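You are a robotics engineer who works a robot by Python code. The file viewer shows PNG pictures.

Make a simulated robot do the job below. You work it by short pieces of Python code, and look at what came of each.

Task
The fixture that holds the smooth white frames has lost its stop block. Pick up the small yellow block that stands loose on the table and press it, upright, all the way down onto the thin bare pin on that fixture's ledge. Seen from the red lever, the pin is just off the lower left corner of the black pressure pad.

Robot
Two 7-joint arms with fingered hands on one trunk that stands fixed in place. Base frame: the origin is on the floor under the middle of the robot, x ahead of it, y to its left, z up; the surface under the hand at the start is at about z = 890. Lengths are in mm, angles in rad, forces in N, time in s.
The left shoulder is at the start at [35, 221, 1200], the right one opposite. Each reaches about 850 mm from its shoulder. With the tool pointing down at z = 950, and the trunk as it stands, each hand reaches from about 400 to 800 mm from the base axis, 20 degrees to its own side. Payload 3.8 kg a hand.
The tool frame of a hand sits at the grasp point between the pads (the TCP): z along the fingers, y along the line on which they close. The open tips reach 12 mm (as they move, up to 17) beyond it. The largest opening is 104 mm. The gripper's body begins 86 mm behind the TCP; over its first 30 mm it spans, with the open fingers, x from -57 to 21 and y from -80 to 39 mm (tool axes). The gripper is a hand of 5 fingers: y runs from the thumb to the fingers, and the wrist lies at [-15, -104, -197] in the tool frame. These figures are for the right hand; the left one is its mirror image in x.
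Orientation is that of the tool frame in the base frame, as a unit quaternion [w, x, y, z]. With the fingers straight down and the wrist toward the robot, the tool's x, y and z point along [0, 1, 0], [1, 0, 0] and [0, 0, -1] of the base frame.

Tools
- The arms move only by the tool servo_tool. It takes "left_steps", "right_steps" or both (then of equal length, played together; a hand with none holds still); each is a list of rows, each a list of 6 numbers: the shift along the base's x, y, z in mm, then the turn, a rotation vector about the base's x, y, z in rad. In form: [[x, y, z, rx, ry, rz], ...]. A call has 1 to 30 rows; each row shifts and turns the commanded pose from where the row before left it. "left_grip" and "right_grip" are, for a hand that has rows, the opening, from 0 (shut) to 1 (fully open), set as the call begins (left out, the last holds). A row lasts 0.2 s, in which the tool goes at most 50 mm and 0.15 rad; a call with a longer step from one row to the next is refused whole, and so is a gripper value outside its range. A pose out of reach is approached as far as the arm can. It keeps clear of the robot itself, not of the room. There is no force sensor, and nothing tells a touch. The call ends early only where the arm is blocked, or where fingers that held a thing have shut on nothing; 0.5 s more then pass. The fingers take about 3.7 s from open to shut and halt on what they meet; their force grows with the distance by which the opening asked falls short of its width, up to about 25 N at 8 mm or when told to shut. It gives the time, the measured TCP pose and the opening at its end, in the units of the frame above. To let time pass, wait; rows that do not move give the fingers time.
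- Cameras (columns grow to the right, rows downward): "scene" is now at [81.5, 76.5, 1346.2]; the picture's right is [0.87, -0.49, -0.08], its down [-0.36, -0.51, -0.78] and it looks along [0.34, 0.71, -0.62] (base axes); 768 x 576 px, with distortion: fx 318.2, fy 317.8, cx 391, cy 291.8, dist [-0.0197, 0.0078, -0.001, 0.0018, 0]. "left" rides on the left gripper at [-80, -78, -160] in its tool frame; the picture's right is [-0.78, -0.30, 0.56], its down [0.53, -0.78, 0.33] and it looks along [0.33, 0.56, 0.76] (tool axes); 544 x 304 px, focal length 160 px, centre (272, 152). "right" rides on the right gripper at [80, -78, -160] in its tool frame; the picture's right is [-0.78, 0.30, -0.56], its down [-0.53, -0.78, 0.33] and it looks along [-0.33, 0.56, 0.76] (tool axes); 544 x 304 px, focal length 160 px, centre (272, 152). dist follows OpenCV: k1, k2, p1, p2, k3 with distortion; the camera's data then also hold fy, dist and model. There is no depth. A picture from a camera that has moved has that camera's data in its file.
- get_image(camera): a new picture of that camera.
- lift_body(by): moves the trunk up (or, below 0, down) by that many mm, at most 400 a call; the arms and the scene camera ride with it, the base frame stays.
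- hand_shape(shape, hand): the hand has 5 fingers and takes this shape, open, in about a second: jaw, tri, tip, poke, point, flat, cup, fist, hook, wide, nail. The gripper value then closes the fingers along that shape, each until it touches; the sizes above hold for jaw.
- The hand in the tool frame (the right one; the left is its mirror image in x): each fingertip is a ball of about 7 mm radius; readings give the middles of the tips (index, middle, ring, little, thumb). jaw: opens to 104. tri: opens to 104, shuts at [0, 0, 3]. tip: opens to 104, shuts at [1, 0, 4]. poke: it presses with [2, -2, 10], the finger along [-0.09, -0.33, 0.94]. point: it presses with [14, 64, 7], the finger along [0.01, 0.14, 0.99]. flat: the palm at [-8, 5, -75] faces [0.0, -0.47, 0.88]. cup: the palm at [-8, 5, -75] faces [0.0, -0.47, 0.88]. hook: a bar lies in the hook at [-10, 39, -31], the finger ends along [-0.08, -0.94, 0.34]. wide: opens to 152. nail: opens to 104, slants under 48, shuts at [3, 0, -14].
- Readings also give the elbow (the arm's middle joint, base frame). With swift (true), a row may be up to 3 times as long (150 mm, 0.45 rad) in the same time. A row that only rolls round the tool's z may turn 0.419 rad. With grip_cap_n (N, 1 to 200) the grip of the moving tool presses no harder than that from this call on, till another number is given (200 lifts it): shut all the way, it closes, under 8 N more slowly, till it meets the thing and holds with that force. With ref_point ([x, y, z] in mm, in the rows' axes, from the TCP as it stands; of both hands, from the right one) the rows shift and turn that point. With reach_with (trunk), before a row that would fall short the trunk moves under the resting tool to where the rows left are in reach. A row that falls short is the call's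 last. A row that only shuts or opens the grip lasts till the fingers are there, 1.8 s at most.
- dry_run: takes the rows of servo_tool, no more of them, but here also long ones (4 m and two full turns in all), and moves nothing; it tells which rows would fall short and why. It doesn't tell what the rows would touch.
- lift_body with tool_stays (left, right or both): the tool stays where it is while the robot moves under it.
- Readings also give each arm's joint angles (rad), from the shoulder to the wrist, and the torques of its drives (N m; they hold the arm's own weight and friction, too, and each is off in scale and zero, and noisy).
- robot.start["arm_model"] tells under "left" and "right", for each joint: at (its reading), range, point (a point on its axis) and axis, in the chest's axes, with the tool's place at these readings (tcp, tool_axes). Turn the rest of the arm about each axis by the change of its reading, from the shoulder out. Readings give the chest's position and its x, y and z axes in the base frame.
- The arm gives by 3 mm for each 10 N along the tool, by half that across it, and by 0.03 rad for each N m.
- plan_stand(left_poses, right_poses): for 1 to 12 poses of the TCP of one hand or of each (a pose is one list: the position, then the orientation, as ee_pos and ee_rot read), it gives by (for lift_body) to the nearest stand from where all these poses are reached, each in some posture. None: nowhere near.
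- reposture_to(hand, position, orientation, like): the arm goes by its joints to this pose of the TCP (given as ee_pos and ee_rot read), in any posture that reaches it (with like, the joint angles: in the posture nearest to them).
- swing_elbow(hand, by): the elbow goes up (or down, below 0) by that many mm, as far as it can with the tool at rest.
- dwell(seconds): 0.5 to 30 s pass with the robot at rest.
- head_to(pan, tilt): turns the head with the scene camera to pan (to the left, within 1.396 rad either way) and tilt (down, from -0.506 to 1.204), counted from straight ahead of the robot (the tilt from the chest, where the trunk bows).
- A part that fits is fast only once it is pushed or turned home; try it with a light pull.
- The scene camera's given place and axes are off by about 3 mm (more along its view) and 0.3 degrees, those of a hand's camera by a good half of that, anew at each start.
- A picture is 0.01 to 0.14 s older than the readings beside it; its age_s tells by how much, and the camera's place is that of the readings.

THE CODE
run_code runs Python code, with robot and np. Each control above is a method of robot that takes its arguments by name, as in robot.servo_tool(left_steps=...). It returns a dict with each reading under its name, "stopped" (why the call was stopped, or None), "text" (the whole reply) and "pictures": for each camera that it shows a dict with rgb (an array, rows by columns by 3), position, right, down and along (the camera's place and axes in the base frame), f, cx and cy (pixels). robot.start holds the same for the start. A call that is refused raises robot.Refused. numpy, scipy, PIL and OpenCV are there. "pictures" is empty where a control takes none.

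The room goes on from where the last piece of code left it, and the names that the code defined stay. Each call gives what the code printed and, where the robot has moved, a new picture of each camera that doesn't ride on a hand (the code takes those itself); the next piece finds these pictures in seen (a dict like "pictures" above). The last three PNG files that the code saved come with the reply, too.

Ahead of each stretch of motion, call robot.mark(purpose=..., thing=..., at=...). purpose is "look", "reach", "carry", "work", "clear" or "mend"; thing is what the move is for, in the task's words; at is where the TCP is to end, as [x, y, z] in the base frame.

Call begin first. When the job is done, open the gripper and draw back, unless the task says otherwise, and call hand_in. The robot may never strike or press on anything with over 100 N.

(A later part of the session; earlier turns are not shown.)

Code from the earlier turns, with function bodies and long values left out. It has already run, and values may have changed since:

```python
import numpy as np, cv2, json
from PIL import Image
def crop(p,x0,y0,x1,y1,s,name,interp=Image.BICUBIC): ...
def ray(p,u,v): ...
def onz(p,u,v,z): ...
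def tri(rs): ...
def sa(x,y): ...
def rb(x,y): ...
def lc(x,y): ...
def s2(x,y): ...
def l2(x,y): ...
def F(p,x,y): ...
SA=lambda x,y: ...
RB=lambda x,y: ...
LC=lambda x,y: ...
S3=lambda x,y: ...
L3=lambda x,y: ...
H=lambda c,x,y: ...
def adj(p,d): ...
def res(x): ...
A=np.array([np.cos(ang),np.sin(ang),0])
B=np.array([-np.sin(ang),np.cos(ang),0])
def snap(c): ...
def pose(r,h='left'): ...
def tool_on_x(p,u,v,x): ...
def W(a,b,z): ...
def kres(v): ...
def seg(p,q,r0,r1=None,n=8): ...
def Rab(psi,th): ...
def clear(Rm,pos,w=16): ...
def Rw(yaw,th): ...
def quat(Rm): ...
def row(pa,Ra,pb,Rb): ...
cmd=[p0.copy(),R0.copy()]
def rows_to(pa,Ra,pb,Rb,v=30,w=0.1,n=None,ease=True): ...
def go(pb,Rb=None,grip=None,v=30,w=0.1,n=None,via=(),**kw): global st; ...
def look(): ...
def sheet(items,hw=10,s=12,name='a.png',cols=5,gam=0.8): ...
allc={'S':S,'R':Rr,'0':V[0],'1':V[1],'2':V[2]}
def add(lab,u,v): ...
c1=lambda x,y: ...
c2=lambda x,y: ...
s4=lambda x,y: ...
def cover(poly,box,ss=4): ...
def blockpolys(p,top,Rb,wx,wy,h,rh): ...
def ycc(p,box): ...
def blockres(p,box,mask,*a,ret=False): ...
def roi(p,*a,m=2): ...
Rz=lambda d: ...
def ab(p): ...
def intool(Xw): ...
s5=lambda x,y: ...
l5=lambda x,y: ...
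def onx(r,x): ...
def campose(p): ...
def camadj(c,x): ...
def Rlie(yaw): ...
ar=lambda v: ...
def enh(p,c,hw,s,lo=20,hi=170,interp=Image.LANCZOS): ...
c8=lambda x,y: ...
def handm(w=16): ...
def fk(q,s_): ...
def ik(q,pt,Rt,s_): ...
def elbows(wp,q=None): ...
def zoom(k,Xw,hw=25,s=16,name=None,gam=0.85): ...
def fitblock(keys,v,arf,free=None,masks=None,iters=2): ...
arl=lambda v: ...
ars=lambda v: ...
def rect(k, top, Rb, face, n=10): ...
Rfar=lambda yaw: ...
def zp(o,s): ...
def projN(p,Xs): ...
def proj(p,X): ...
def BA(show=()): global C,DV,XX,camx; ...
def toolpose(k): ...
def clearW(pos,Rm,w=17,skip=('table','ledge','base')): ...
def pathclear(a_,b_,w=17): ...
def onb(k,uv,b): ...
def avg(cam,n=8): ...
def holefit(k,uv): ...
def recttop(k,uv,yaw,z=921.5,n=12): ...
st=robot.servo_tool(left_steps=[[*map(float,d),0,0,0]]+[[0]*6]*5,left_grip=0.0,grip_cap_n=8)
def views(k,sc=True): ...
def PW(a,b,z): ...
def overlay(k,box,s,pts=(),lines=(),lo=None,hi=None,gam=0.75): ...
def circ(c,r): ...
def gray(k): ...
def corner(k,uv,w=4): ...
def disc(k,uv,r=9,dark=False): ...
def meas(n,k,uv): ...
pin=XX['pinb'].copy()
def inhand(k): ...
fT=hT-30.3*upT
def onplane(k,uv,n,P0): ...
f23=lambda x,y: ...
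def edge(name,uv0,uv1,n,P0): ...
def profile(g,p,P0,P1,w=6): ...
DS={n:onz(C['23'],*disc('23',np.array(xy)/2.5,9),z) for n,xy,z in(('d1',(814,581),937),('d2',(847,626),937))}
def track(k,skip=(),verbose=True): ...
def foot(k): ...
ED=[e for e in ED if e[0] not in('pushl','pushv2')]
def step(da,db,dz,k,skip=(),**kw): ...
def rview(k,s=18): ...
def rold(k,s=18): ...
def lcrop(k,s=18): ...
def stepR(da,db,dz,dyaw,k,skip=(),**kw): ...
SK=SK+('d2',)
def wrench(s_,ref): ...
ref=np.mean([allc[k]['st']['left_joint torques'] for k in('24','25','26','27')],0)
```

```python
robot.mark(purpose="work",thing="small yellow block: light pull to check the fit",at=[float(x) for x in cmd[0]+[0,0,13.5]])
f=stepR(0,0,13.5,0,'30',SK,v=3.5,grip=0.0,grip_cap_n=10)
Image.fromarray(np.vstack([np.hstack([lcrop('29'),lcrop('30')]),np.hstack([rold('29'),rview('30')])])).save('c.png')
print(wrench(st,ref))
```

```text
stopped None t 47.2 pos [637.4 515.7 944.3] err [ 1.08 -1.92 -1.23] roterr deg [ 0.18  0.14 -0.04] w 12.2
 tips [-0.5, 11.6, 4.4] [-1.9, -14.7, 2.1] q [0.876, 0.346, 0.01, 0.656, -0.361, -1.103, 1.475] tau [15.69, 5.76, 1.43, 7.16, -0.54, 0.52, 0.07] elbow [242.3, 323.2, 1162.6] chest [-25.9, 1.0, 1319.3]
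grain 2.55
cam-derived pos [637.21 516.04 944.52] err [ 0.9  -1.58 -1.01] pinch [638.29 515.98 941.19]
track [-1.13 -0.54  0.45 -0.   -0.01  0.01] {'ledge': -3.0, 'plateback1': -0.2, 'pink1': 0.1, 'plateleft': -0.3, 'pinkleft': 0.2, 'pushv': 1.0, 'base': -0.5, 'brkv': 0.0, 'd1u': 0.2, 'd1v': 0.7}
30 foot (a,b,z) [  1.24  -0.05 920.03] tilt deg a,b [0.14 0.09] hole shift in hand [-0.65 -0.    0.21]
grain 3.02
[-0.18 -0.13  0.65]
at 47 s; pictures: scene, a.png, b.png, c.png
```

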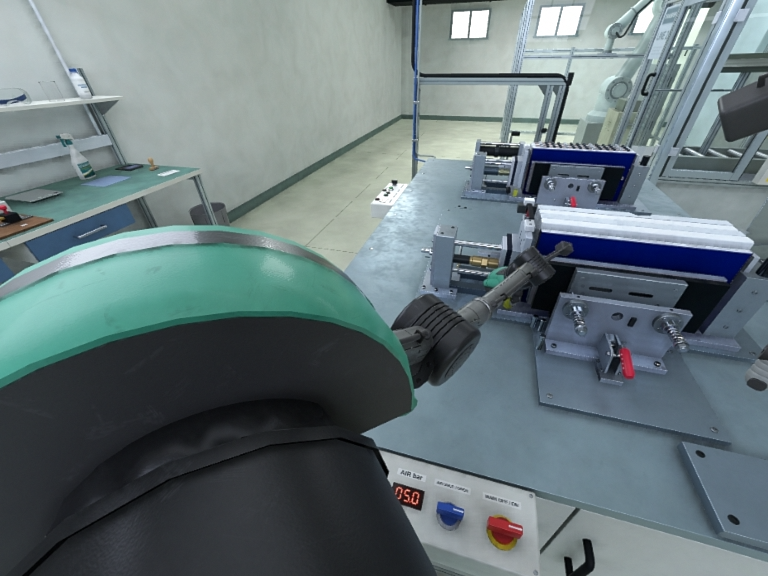

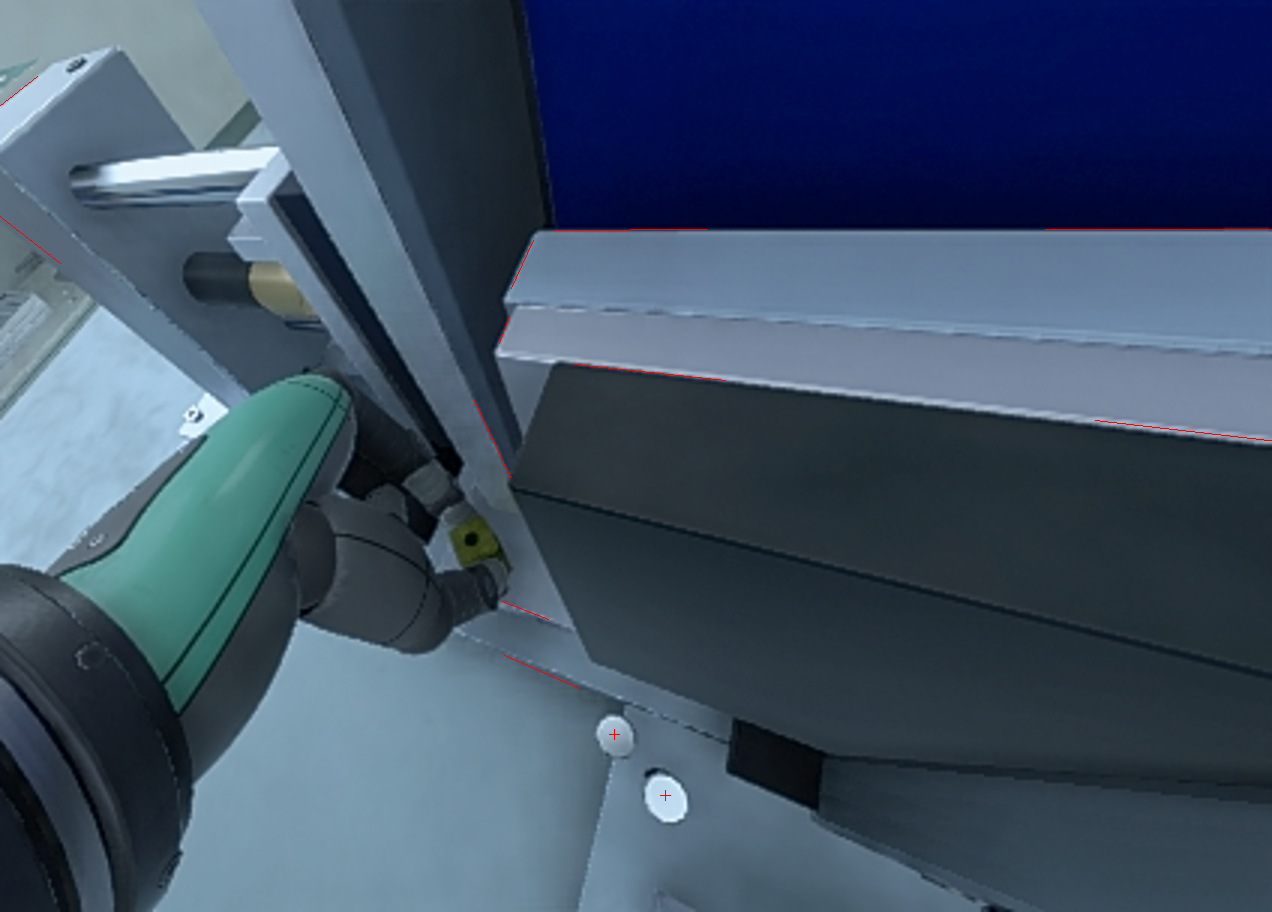

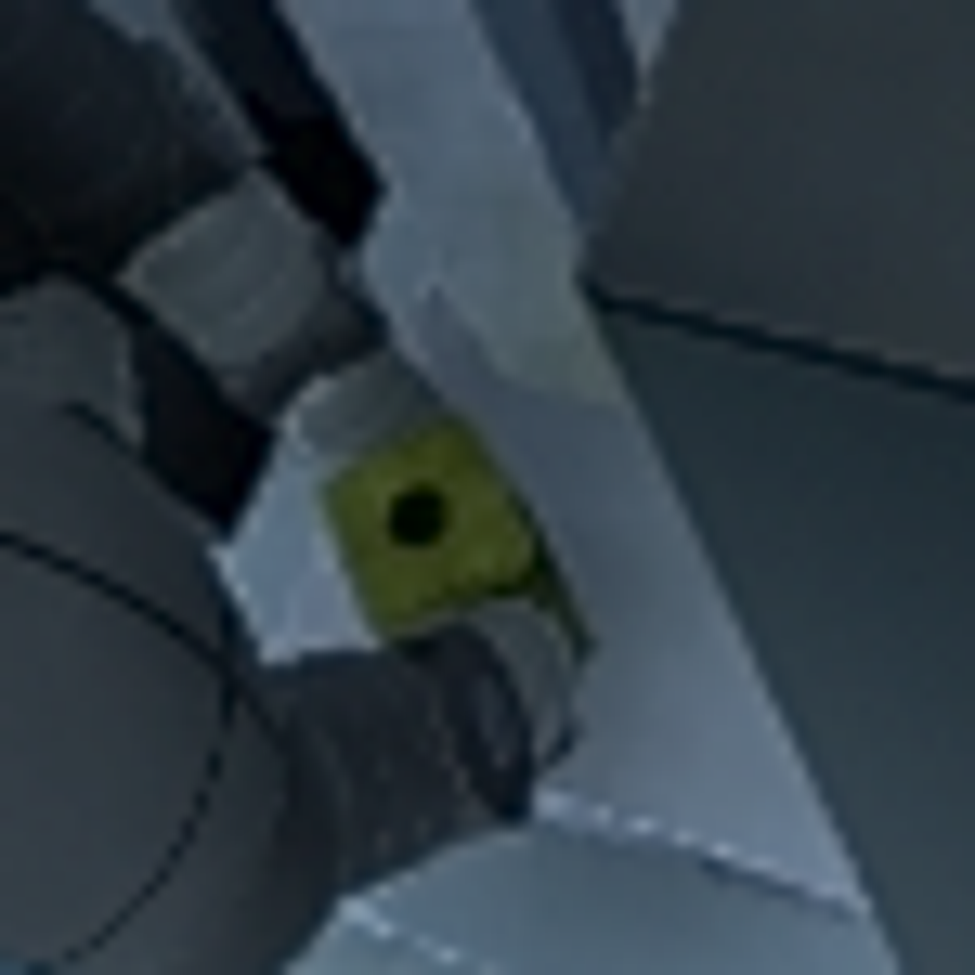

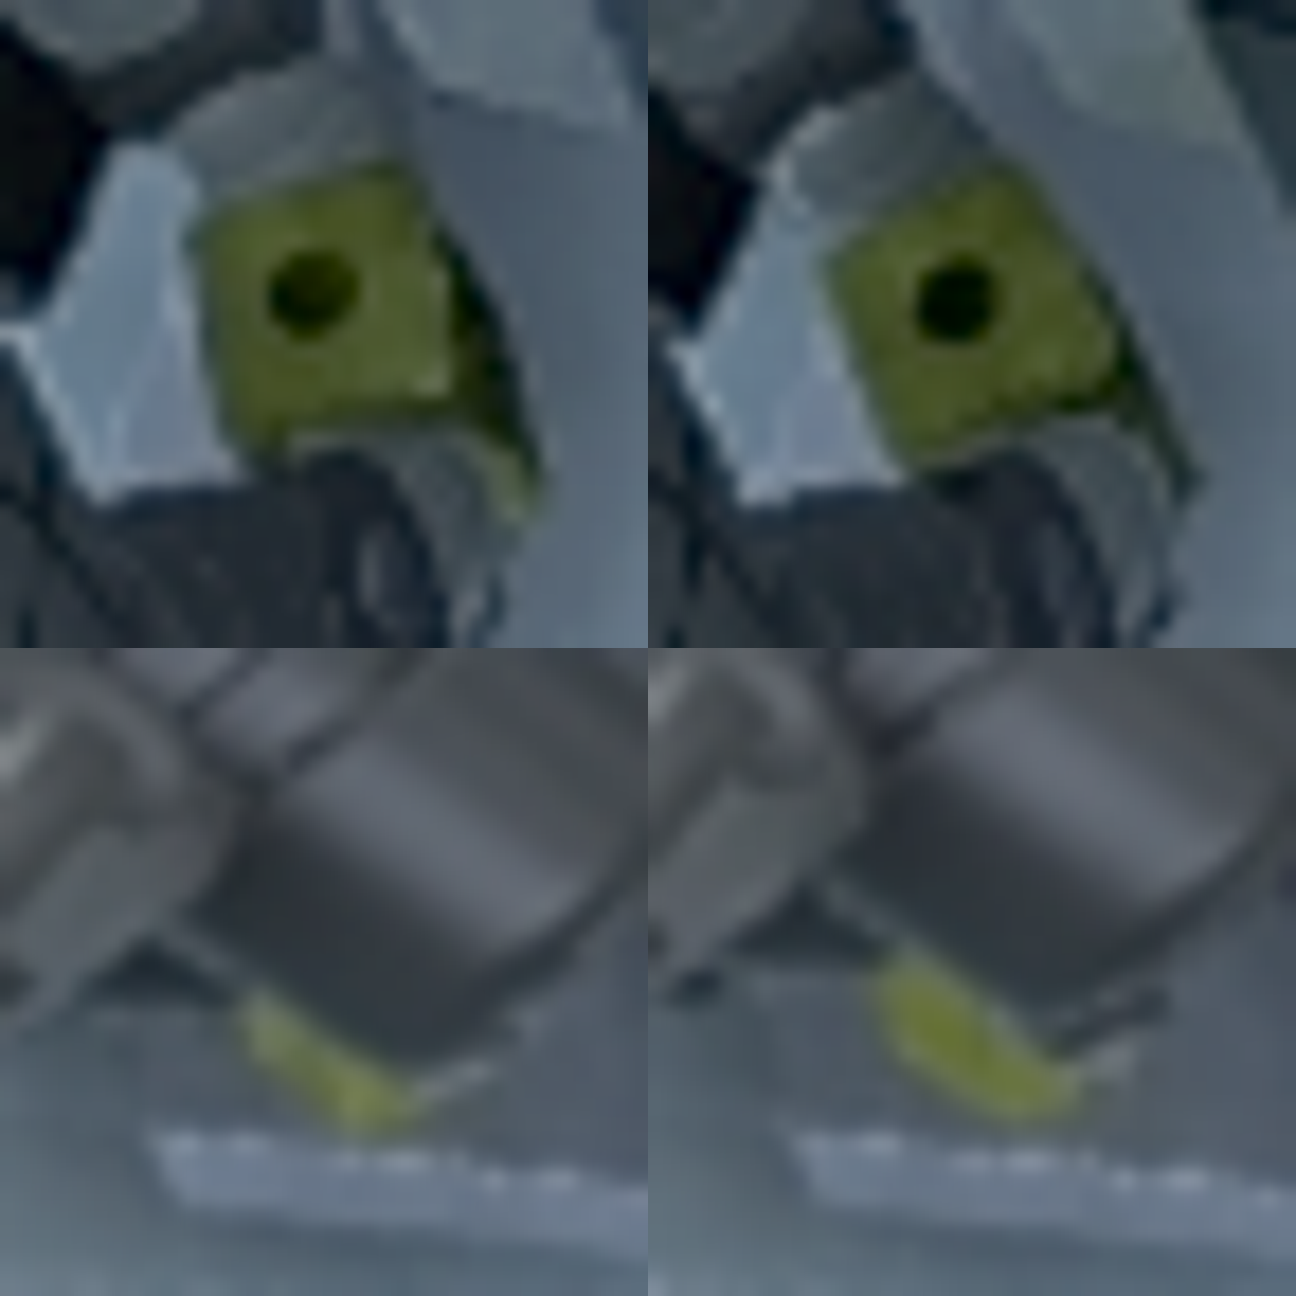

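```python
robot.mark(purpose="work",thing="small yellow block: lift clear and press home again",at=[float(x) for x in cmd[0]+[0,0,18]])
f=stepR(-0.7,0,18,0,'31',SK,v=5,grip=0.0,grip_cap_n=8)
Image.fromarray(np.vstack([np.hstack([lcrop('24'),lcrop('31')]),np.hstack([rold('24'),rview('31')])])).save('c.png')
print(wrench(st,ref))
```

```text
stopped None t 48.7 pos [637.8 516.8 963.1] err [ 1.99 -1.31 -0.43] roterr deg [ 0.18  0.14 -0.04] w 10.7
 tips [-0.5, 11.6, 4.4] [-1.4, -14.3, 2.6] q [0.864, 0.349, 0.019, 0.731, -0.349, -1.159, 1.443] tau [15.01, 5.87, 1.61, 7.11, -0.54, 0.38, 0.08] elbow [241.1, 323.7, 1159.0] chest [-25.8, 1.0, 1319.3]
grain 4.71
cam-derived pos [636.34 515.08 962.5 ] err [ 0.53 -3.03 -1.02] pinch [637.42 515.01 959.17]
track [-0.32  0.61  0.46 -0.01  0.02 -0.01] {'ledge': -2.7, 'plateback1': 0.5, 'pink1': -1.4, 'plateleft': -0.1, 'pinkleft': -0.1, 'pushv': 1.3, 'base': 0.3, 'brkv': -0.6, 'd1u': 0.1, 'd1v': 0.4}
31 foot (a,b,z) [  0.96  -0.46 938.03] tilt deg a,b [0.23 0.13] hole shift in hand [-0.37 -0.32  0.12]
grain 3.32
[-0.64 -0.05  0.45]
at 49 s; pictures: scene, a.png, b.png, c.png
```

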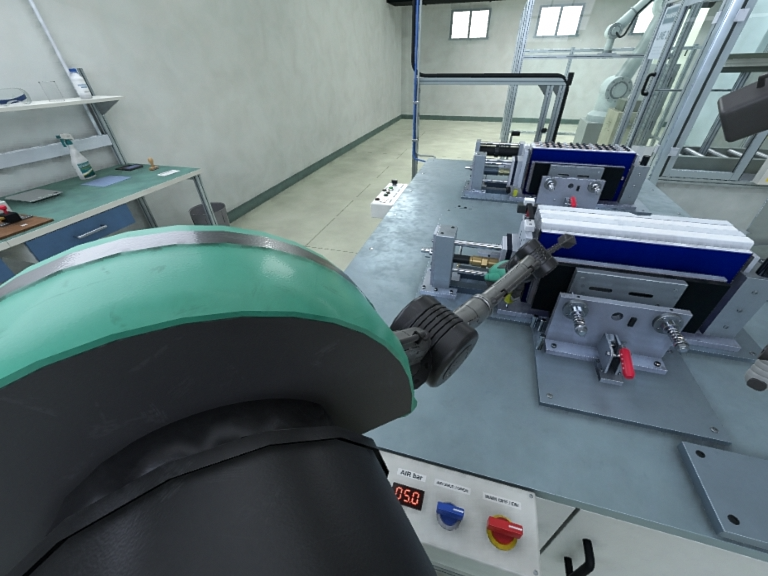

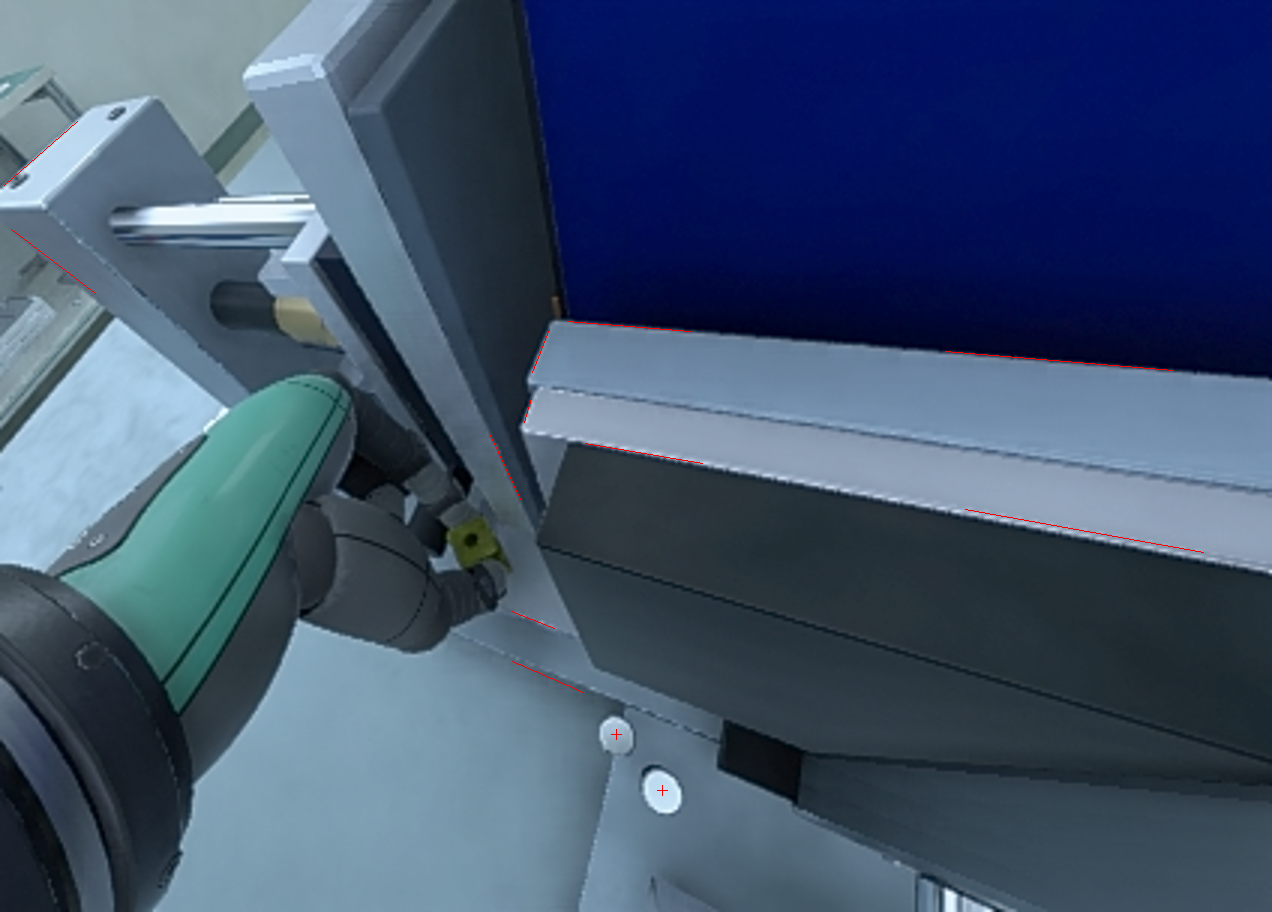

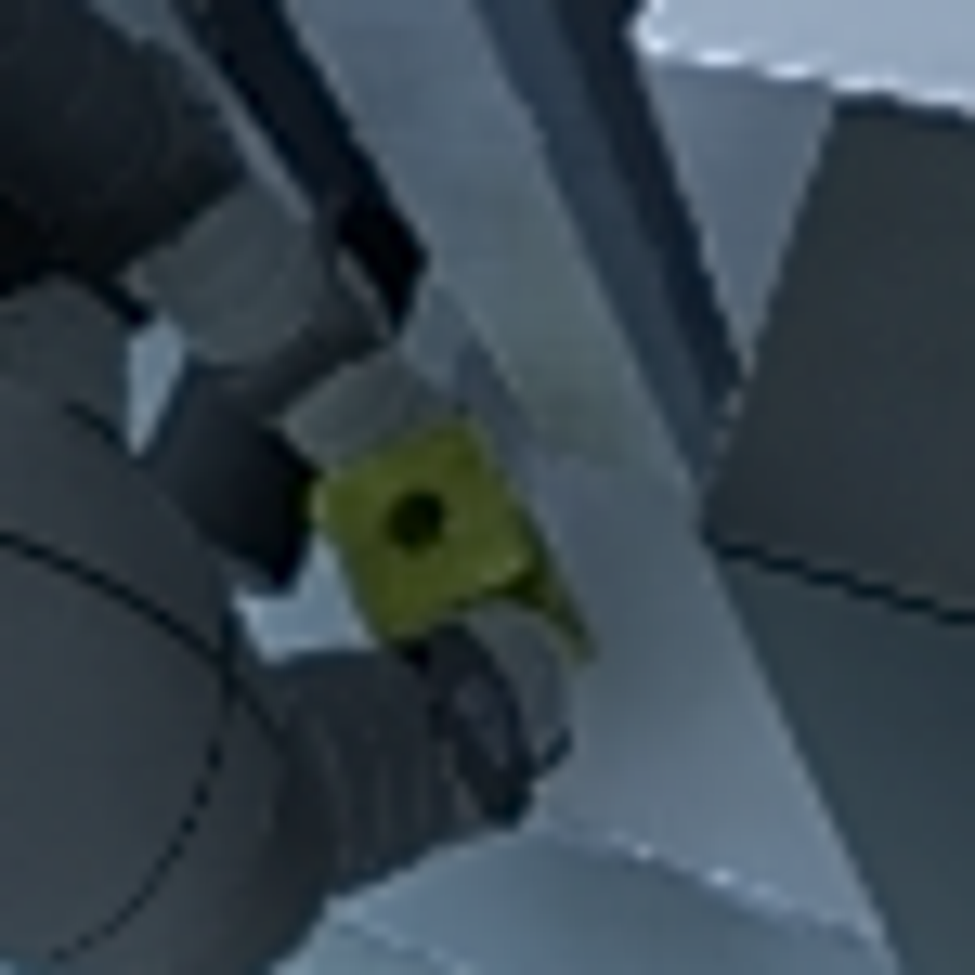

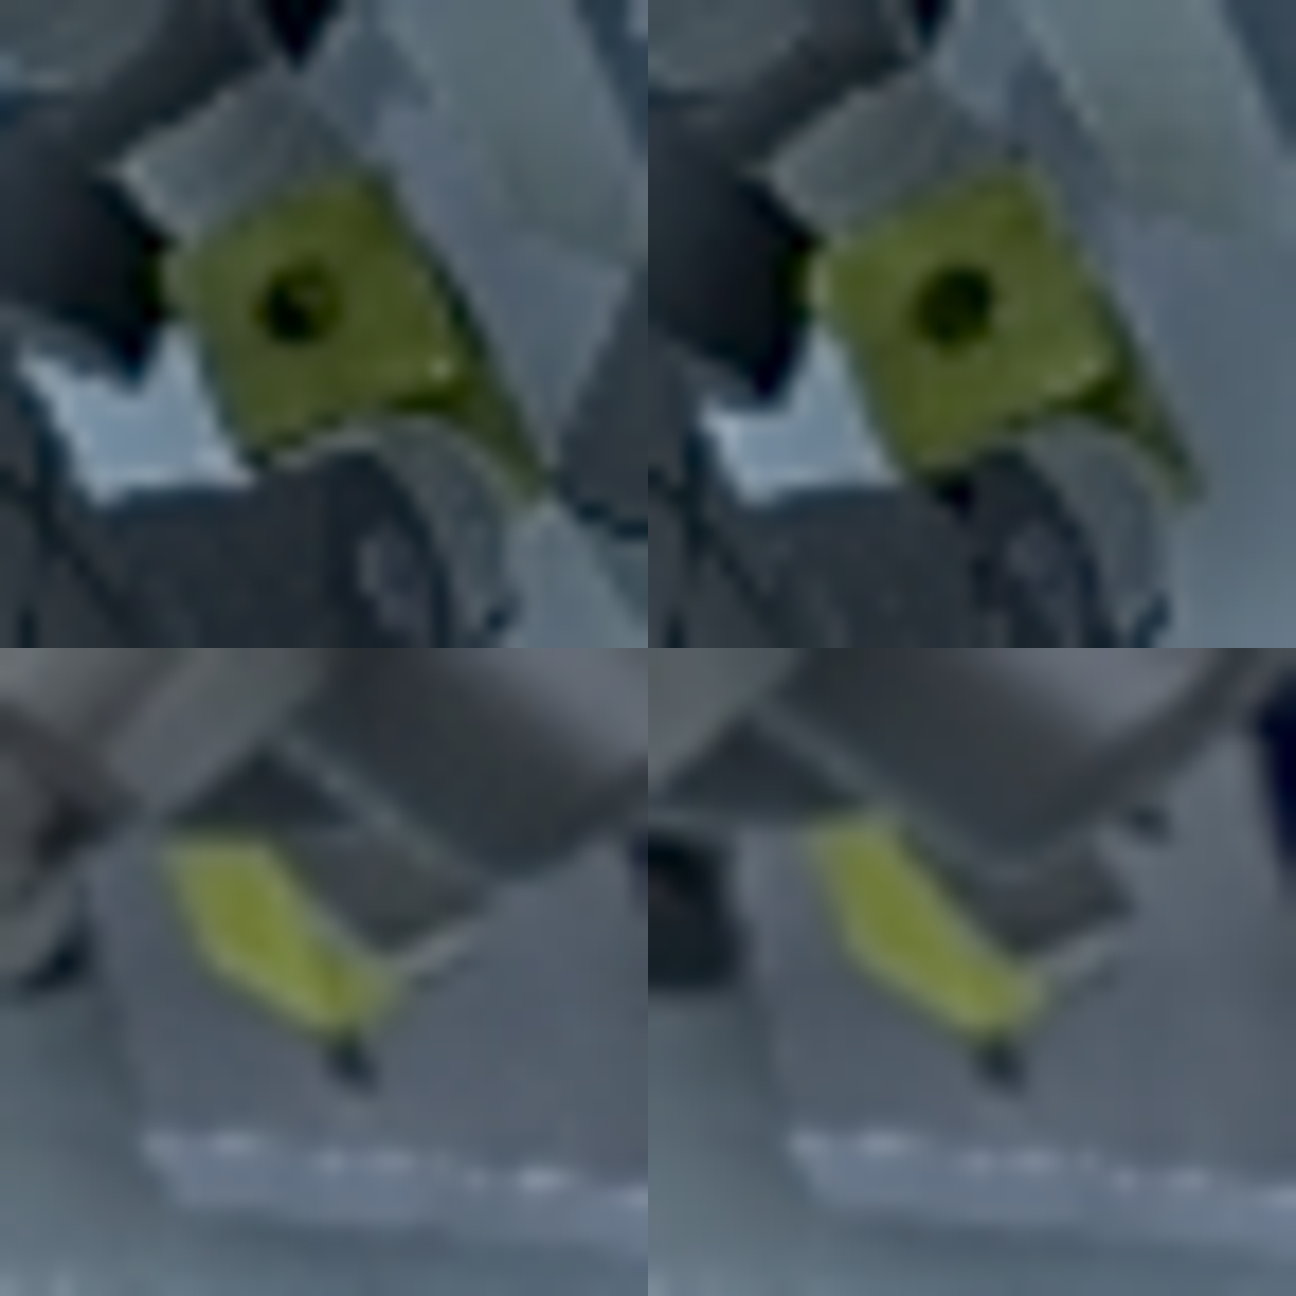

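```python
robot.mark(purpose="work",thing="small yellow block onto the thin bare pin",at=[636,516,942])
f=stepR(-0.5,0,-10.5,0,'32',SK,v=2.5)
Image.fromarray(np.vstack([np.hstack([lcrop('31'),lcrop('32')]),np.hstack([rold('31'),rview('32')])])).save('c.png')
print(wrench(st,ref))
```

```text
stopped None t 50.4 pos [636.3 517.  954.4] err [ 0.85 -1.45  1.37] roterr deg [ 0.18  0.14 -0.04] w 11.4
 tips [-0.5, 11.6, 4.4] [-1.4, -14.3, 2.6] q [0.864, 0.349, 0.019, 0.703, -0.353, -1.133, 1.456] tau [15.59, 5.5, 1.37, 6.74, -0.63, 0.52, 0.11] elbow [241.1, 323.7, 1159.0] chest [-25.8, 0.9, 1319.3]
grain 2.29
cam-derived pos [636.08 517.05 953.72] err [ 0.63 -1.4   0.69] pinch [637.15 516.99 950.39]
track [-1.08 -0.55  0.25 -0.02 -0.06  0.06] {'ledge': -2.7, 'plateback1': 0.6, 'pink1': -0.3, 'plateleft': 0.2, 'pinkleft': 0.3, 'pushv': 0.6, 'base': -0.7, 'brkv': 1.0, 'd1u': 1.1, 'd1v': 2.5}
32 foot (a,b,z) [ -0.48  -0.5  928.98] tilt deg a,b [0.15 0.17] hole shift in hand [-0.15 -0.07  0.05]
grain 3.33
[ 0.4   0.59 -0.26]
at 50 s; pictures: scene, a.png, b.png, c.png
```

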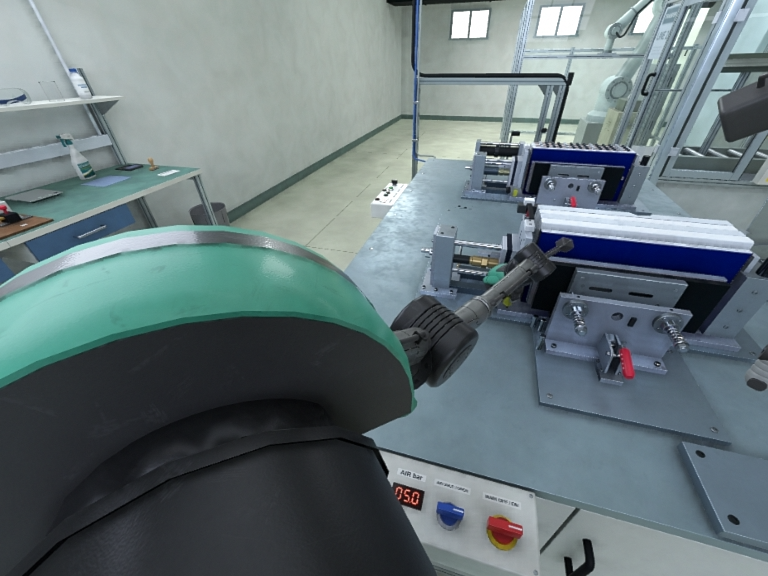

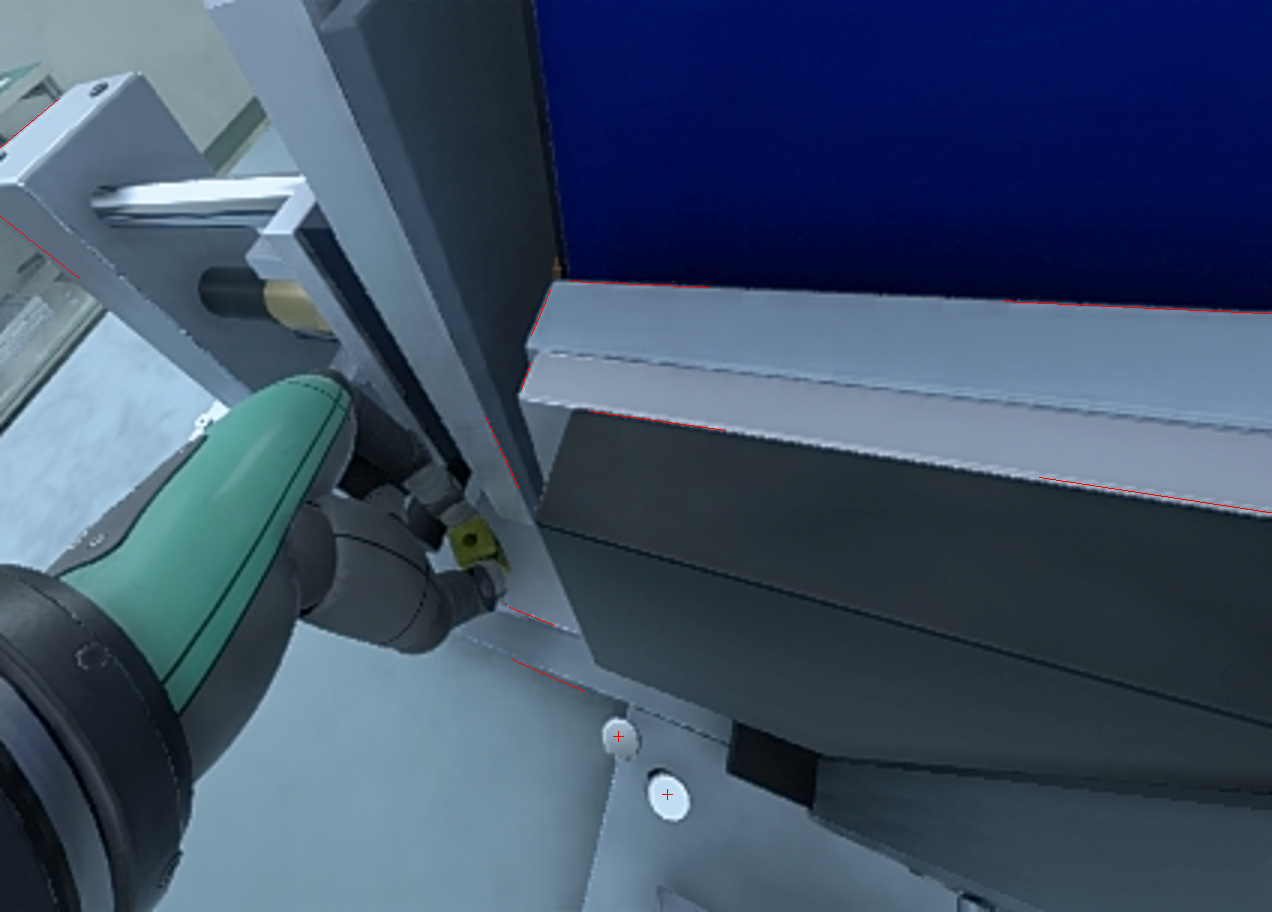

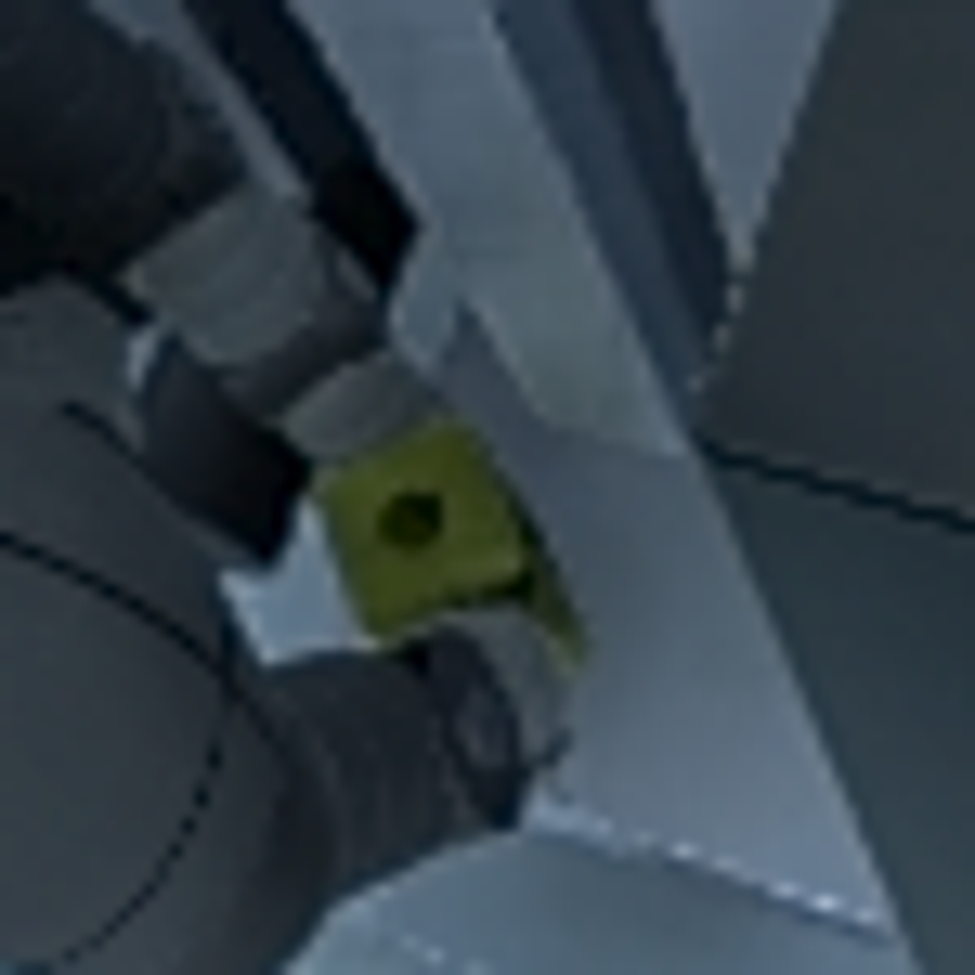

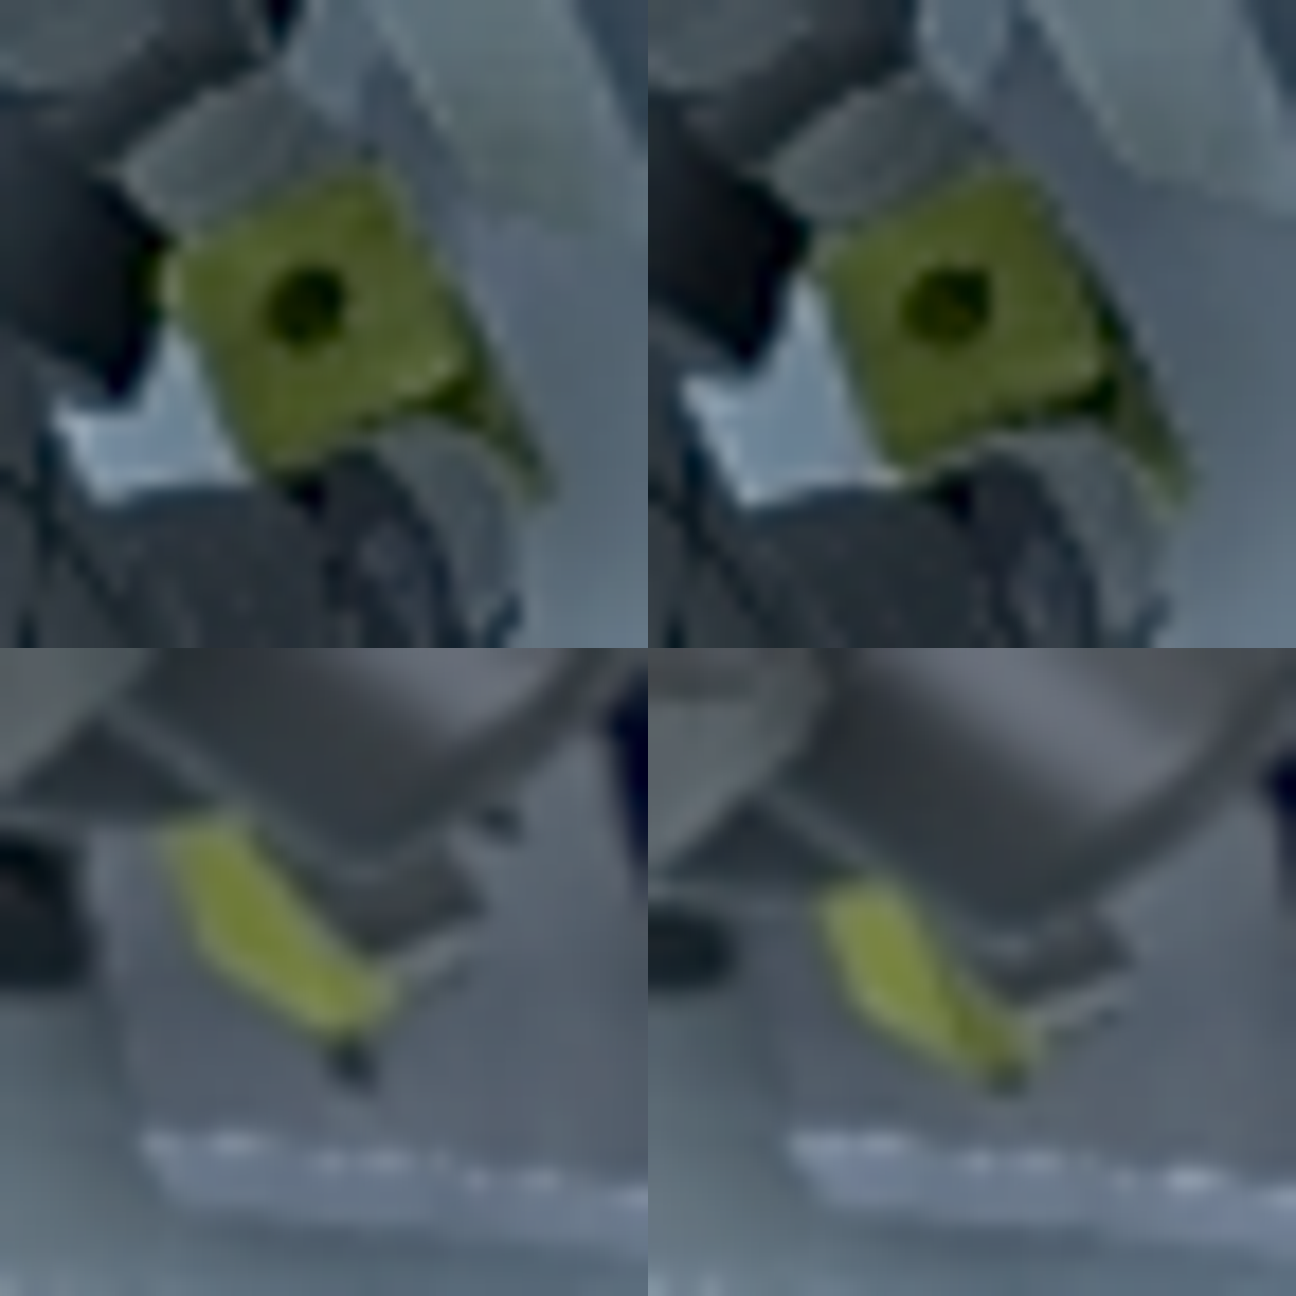

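```python
f=stepR(0.8,0.6,-13,0,'33',SK,v=3.5);print(wrench(st,ref))
f=stepR(0,0,1.5,0,'34',SK,n=2,grip=0.22);print(wrench(st,ref))
Image.fromarray(np.vstack([np.hstack([lcrop('33'),lcrop('34')]),np.hstack([rold('33'),rview('34')])])).save('c.png')
def topz(k,uv=None):
    h=holefit(k,proj(C[k],PW(0,0,947)) if uv is None else uv)[0];o,d=ray(C[k],*h);t=((pin-o)[:2]@d[:2])/(d[:2]@d[:2]);print(k,'hole on pin axis',ab(o+t*d),'at z 947.2',ab(onz(C[k],*h,947.2)))
for k in('28','29','33','34'): topz(k)
for th in(0,5,8,12,18):
    print(th,[(psi,*clearW(PW(0,0,951)-Rw(46+psi,th)@[0,0,4],Rw(46+psi,th),2)) for psi in(35,40,45,50,55)])
```

```text
stopped None t 51.6 pos [637.5 516.8 941.4] err [ 1.05 -1.53  1.37] roterr deg [ 0.39 -0.2   0.  ] w 11.7
 tips [-0.5, 11.6, 4.4] [-1.4, -14.3, 2.6] q [0.883, 0.346, 0.01, 0.634, -0.367, -1.084, 1.48] tau [13.07, 6.1, 1.65, 5.85, -0.55, 0.22, 0.04] elbow [241.8, 319.8, 1163.8] chest [-26.4, 0.5, 1319.3]
grain 2.36
cam-derived pos [637.7  516.79 941.3 ] err [ 1.26 -1.54  1.27] pinch [638.78 516.73 937.97]
track [-1.38 -0.16  0.91  0.   -0.1   0.04] {'ledge': -1.9, 'plateback1': -0.1, 'pink1': 0.2, 'plateleft': -0.0, 'pinkleft': 0.4, 'pushv': 0.8, 'base': -0.4, 'brkv': 0.4, 'd1u': 1.9, 'd1v': 5.5}
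33 foot (a,b,z) [  0.37   0.69 917.25] tilt deg a,b [ 0.08 -0.07] hole shift in hand [-0.03 -0.06  0.01]
[ 0.01  1.47 -2.87]
stopped None t 53.2 pos [637.  516.3 941.9] err [ 0.55 -2.03  0.37] roterr deg [0.4  0.02 0.  ] w 22.9
 tips [-0.3, 16.9, 4.4] [-1.0, -19.5, 2.6] q [0.874, 0.346, 0.012, 0.651, -0.363, -1.094, 1.475] tau [14.8, 7.6, 1.6, 6.17, -0.79, 0.08, 0.09] elbow [240.0, 322.6, 1161.0] chest [-25.6, 0.6, 1319.3]
grain 1.82
cam-derived pos [636.85 516.95 941.99] err [ 0.4  -1.38  0.46] pinch [637.92 516.89 938.66]
track [-1.2  -1.11  0.9  -0.01 -0.07  0.03] {'ledge': -2.9, 'plateback1': 0.0, 'pink1': 0.1, 'plateleft': 0.1, 'pinkleft': 0.4, 'pushv': 0.6, 'base': -1.4, 'brkv': 0.3, 'd1u': 0.7, 'd1v': 1.3}
34 foot (a,b,z) [  0.04  -0.36 917.93] tilt deg a,b [0.18 0.12] hole shift in hand [ 0.11  0.24 -0.03]
[-1.37  2.   -0.61]
grain 2.25
28 hole on pin axis [ -0.59  -0.89 945.21] at z 947.2 [  0.2   -1.41 947.2 ]
29 hole on pin axis [  0.14   0.2  945.7 ] at z 947.2 [  0.73  -0.2  947.2 ]
33 hole on pin axis [  0.43   0.65 947.58] at z 947.2 [  0.28   0.75 947.2 ]
34 hole on pin axis [ -0.1   -0.15 947.67] at z 947.2 [ -0.29  -0.03 947.2 ]
0 [(35, np.float64(-9.4), 'push'), (40, np.float64(-8.3), 'push'), (45, np.float64(-7.9), 'push'), (50, np.float64(-7.8), 'push'), (55, np.float64(-17.4), 'frames')]
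5 [(35, np.float64(-4.0), 'mid'), (40, np.float64(-2.3), 'mid'), (45, np.float64(-0.5), 'mid'), (50, np.float64(0.7), 'push'), (55, np.float64(-4.9), 'frames')]
8 [(35, np.float64(-1.6), 'mid'), (40, np.float64(0.4), 'mid'), (45, np.float64(2.5), 'mid'), (50, np.float64(4.7), 'mid'), (55, np.float64(2.8), 'frames')]
12 [(35, np.float64(1.6), 'mid'), (40, np.float64(3.9), 'mid'), (45, np.float64(6.1), 'push'), (50, np.float64(6.7), 'push'), (55, np.float64(7.3), 'push')]
18 [(35, np.float64(4.9), 'push'), (40, np.float64(5.5), 'push'), (45, np.float64(6.1), 'push'), (50, np.float64(6.7), 'push'), (55, np.float64(7.3), 'push')]
at 53 s; pictures: scene, a.png, b.png, c.png
```

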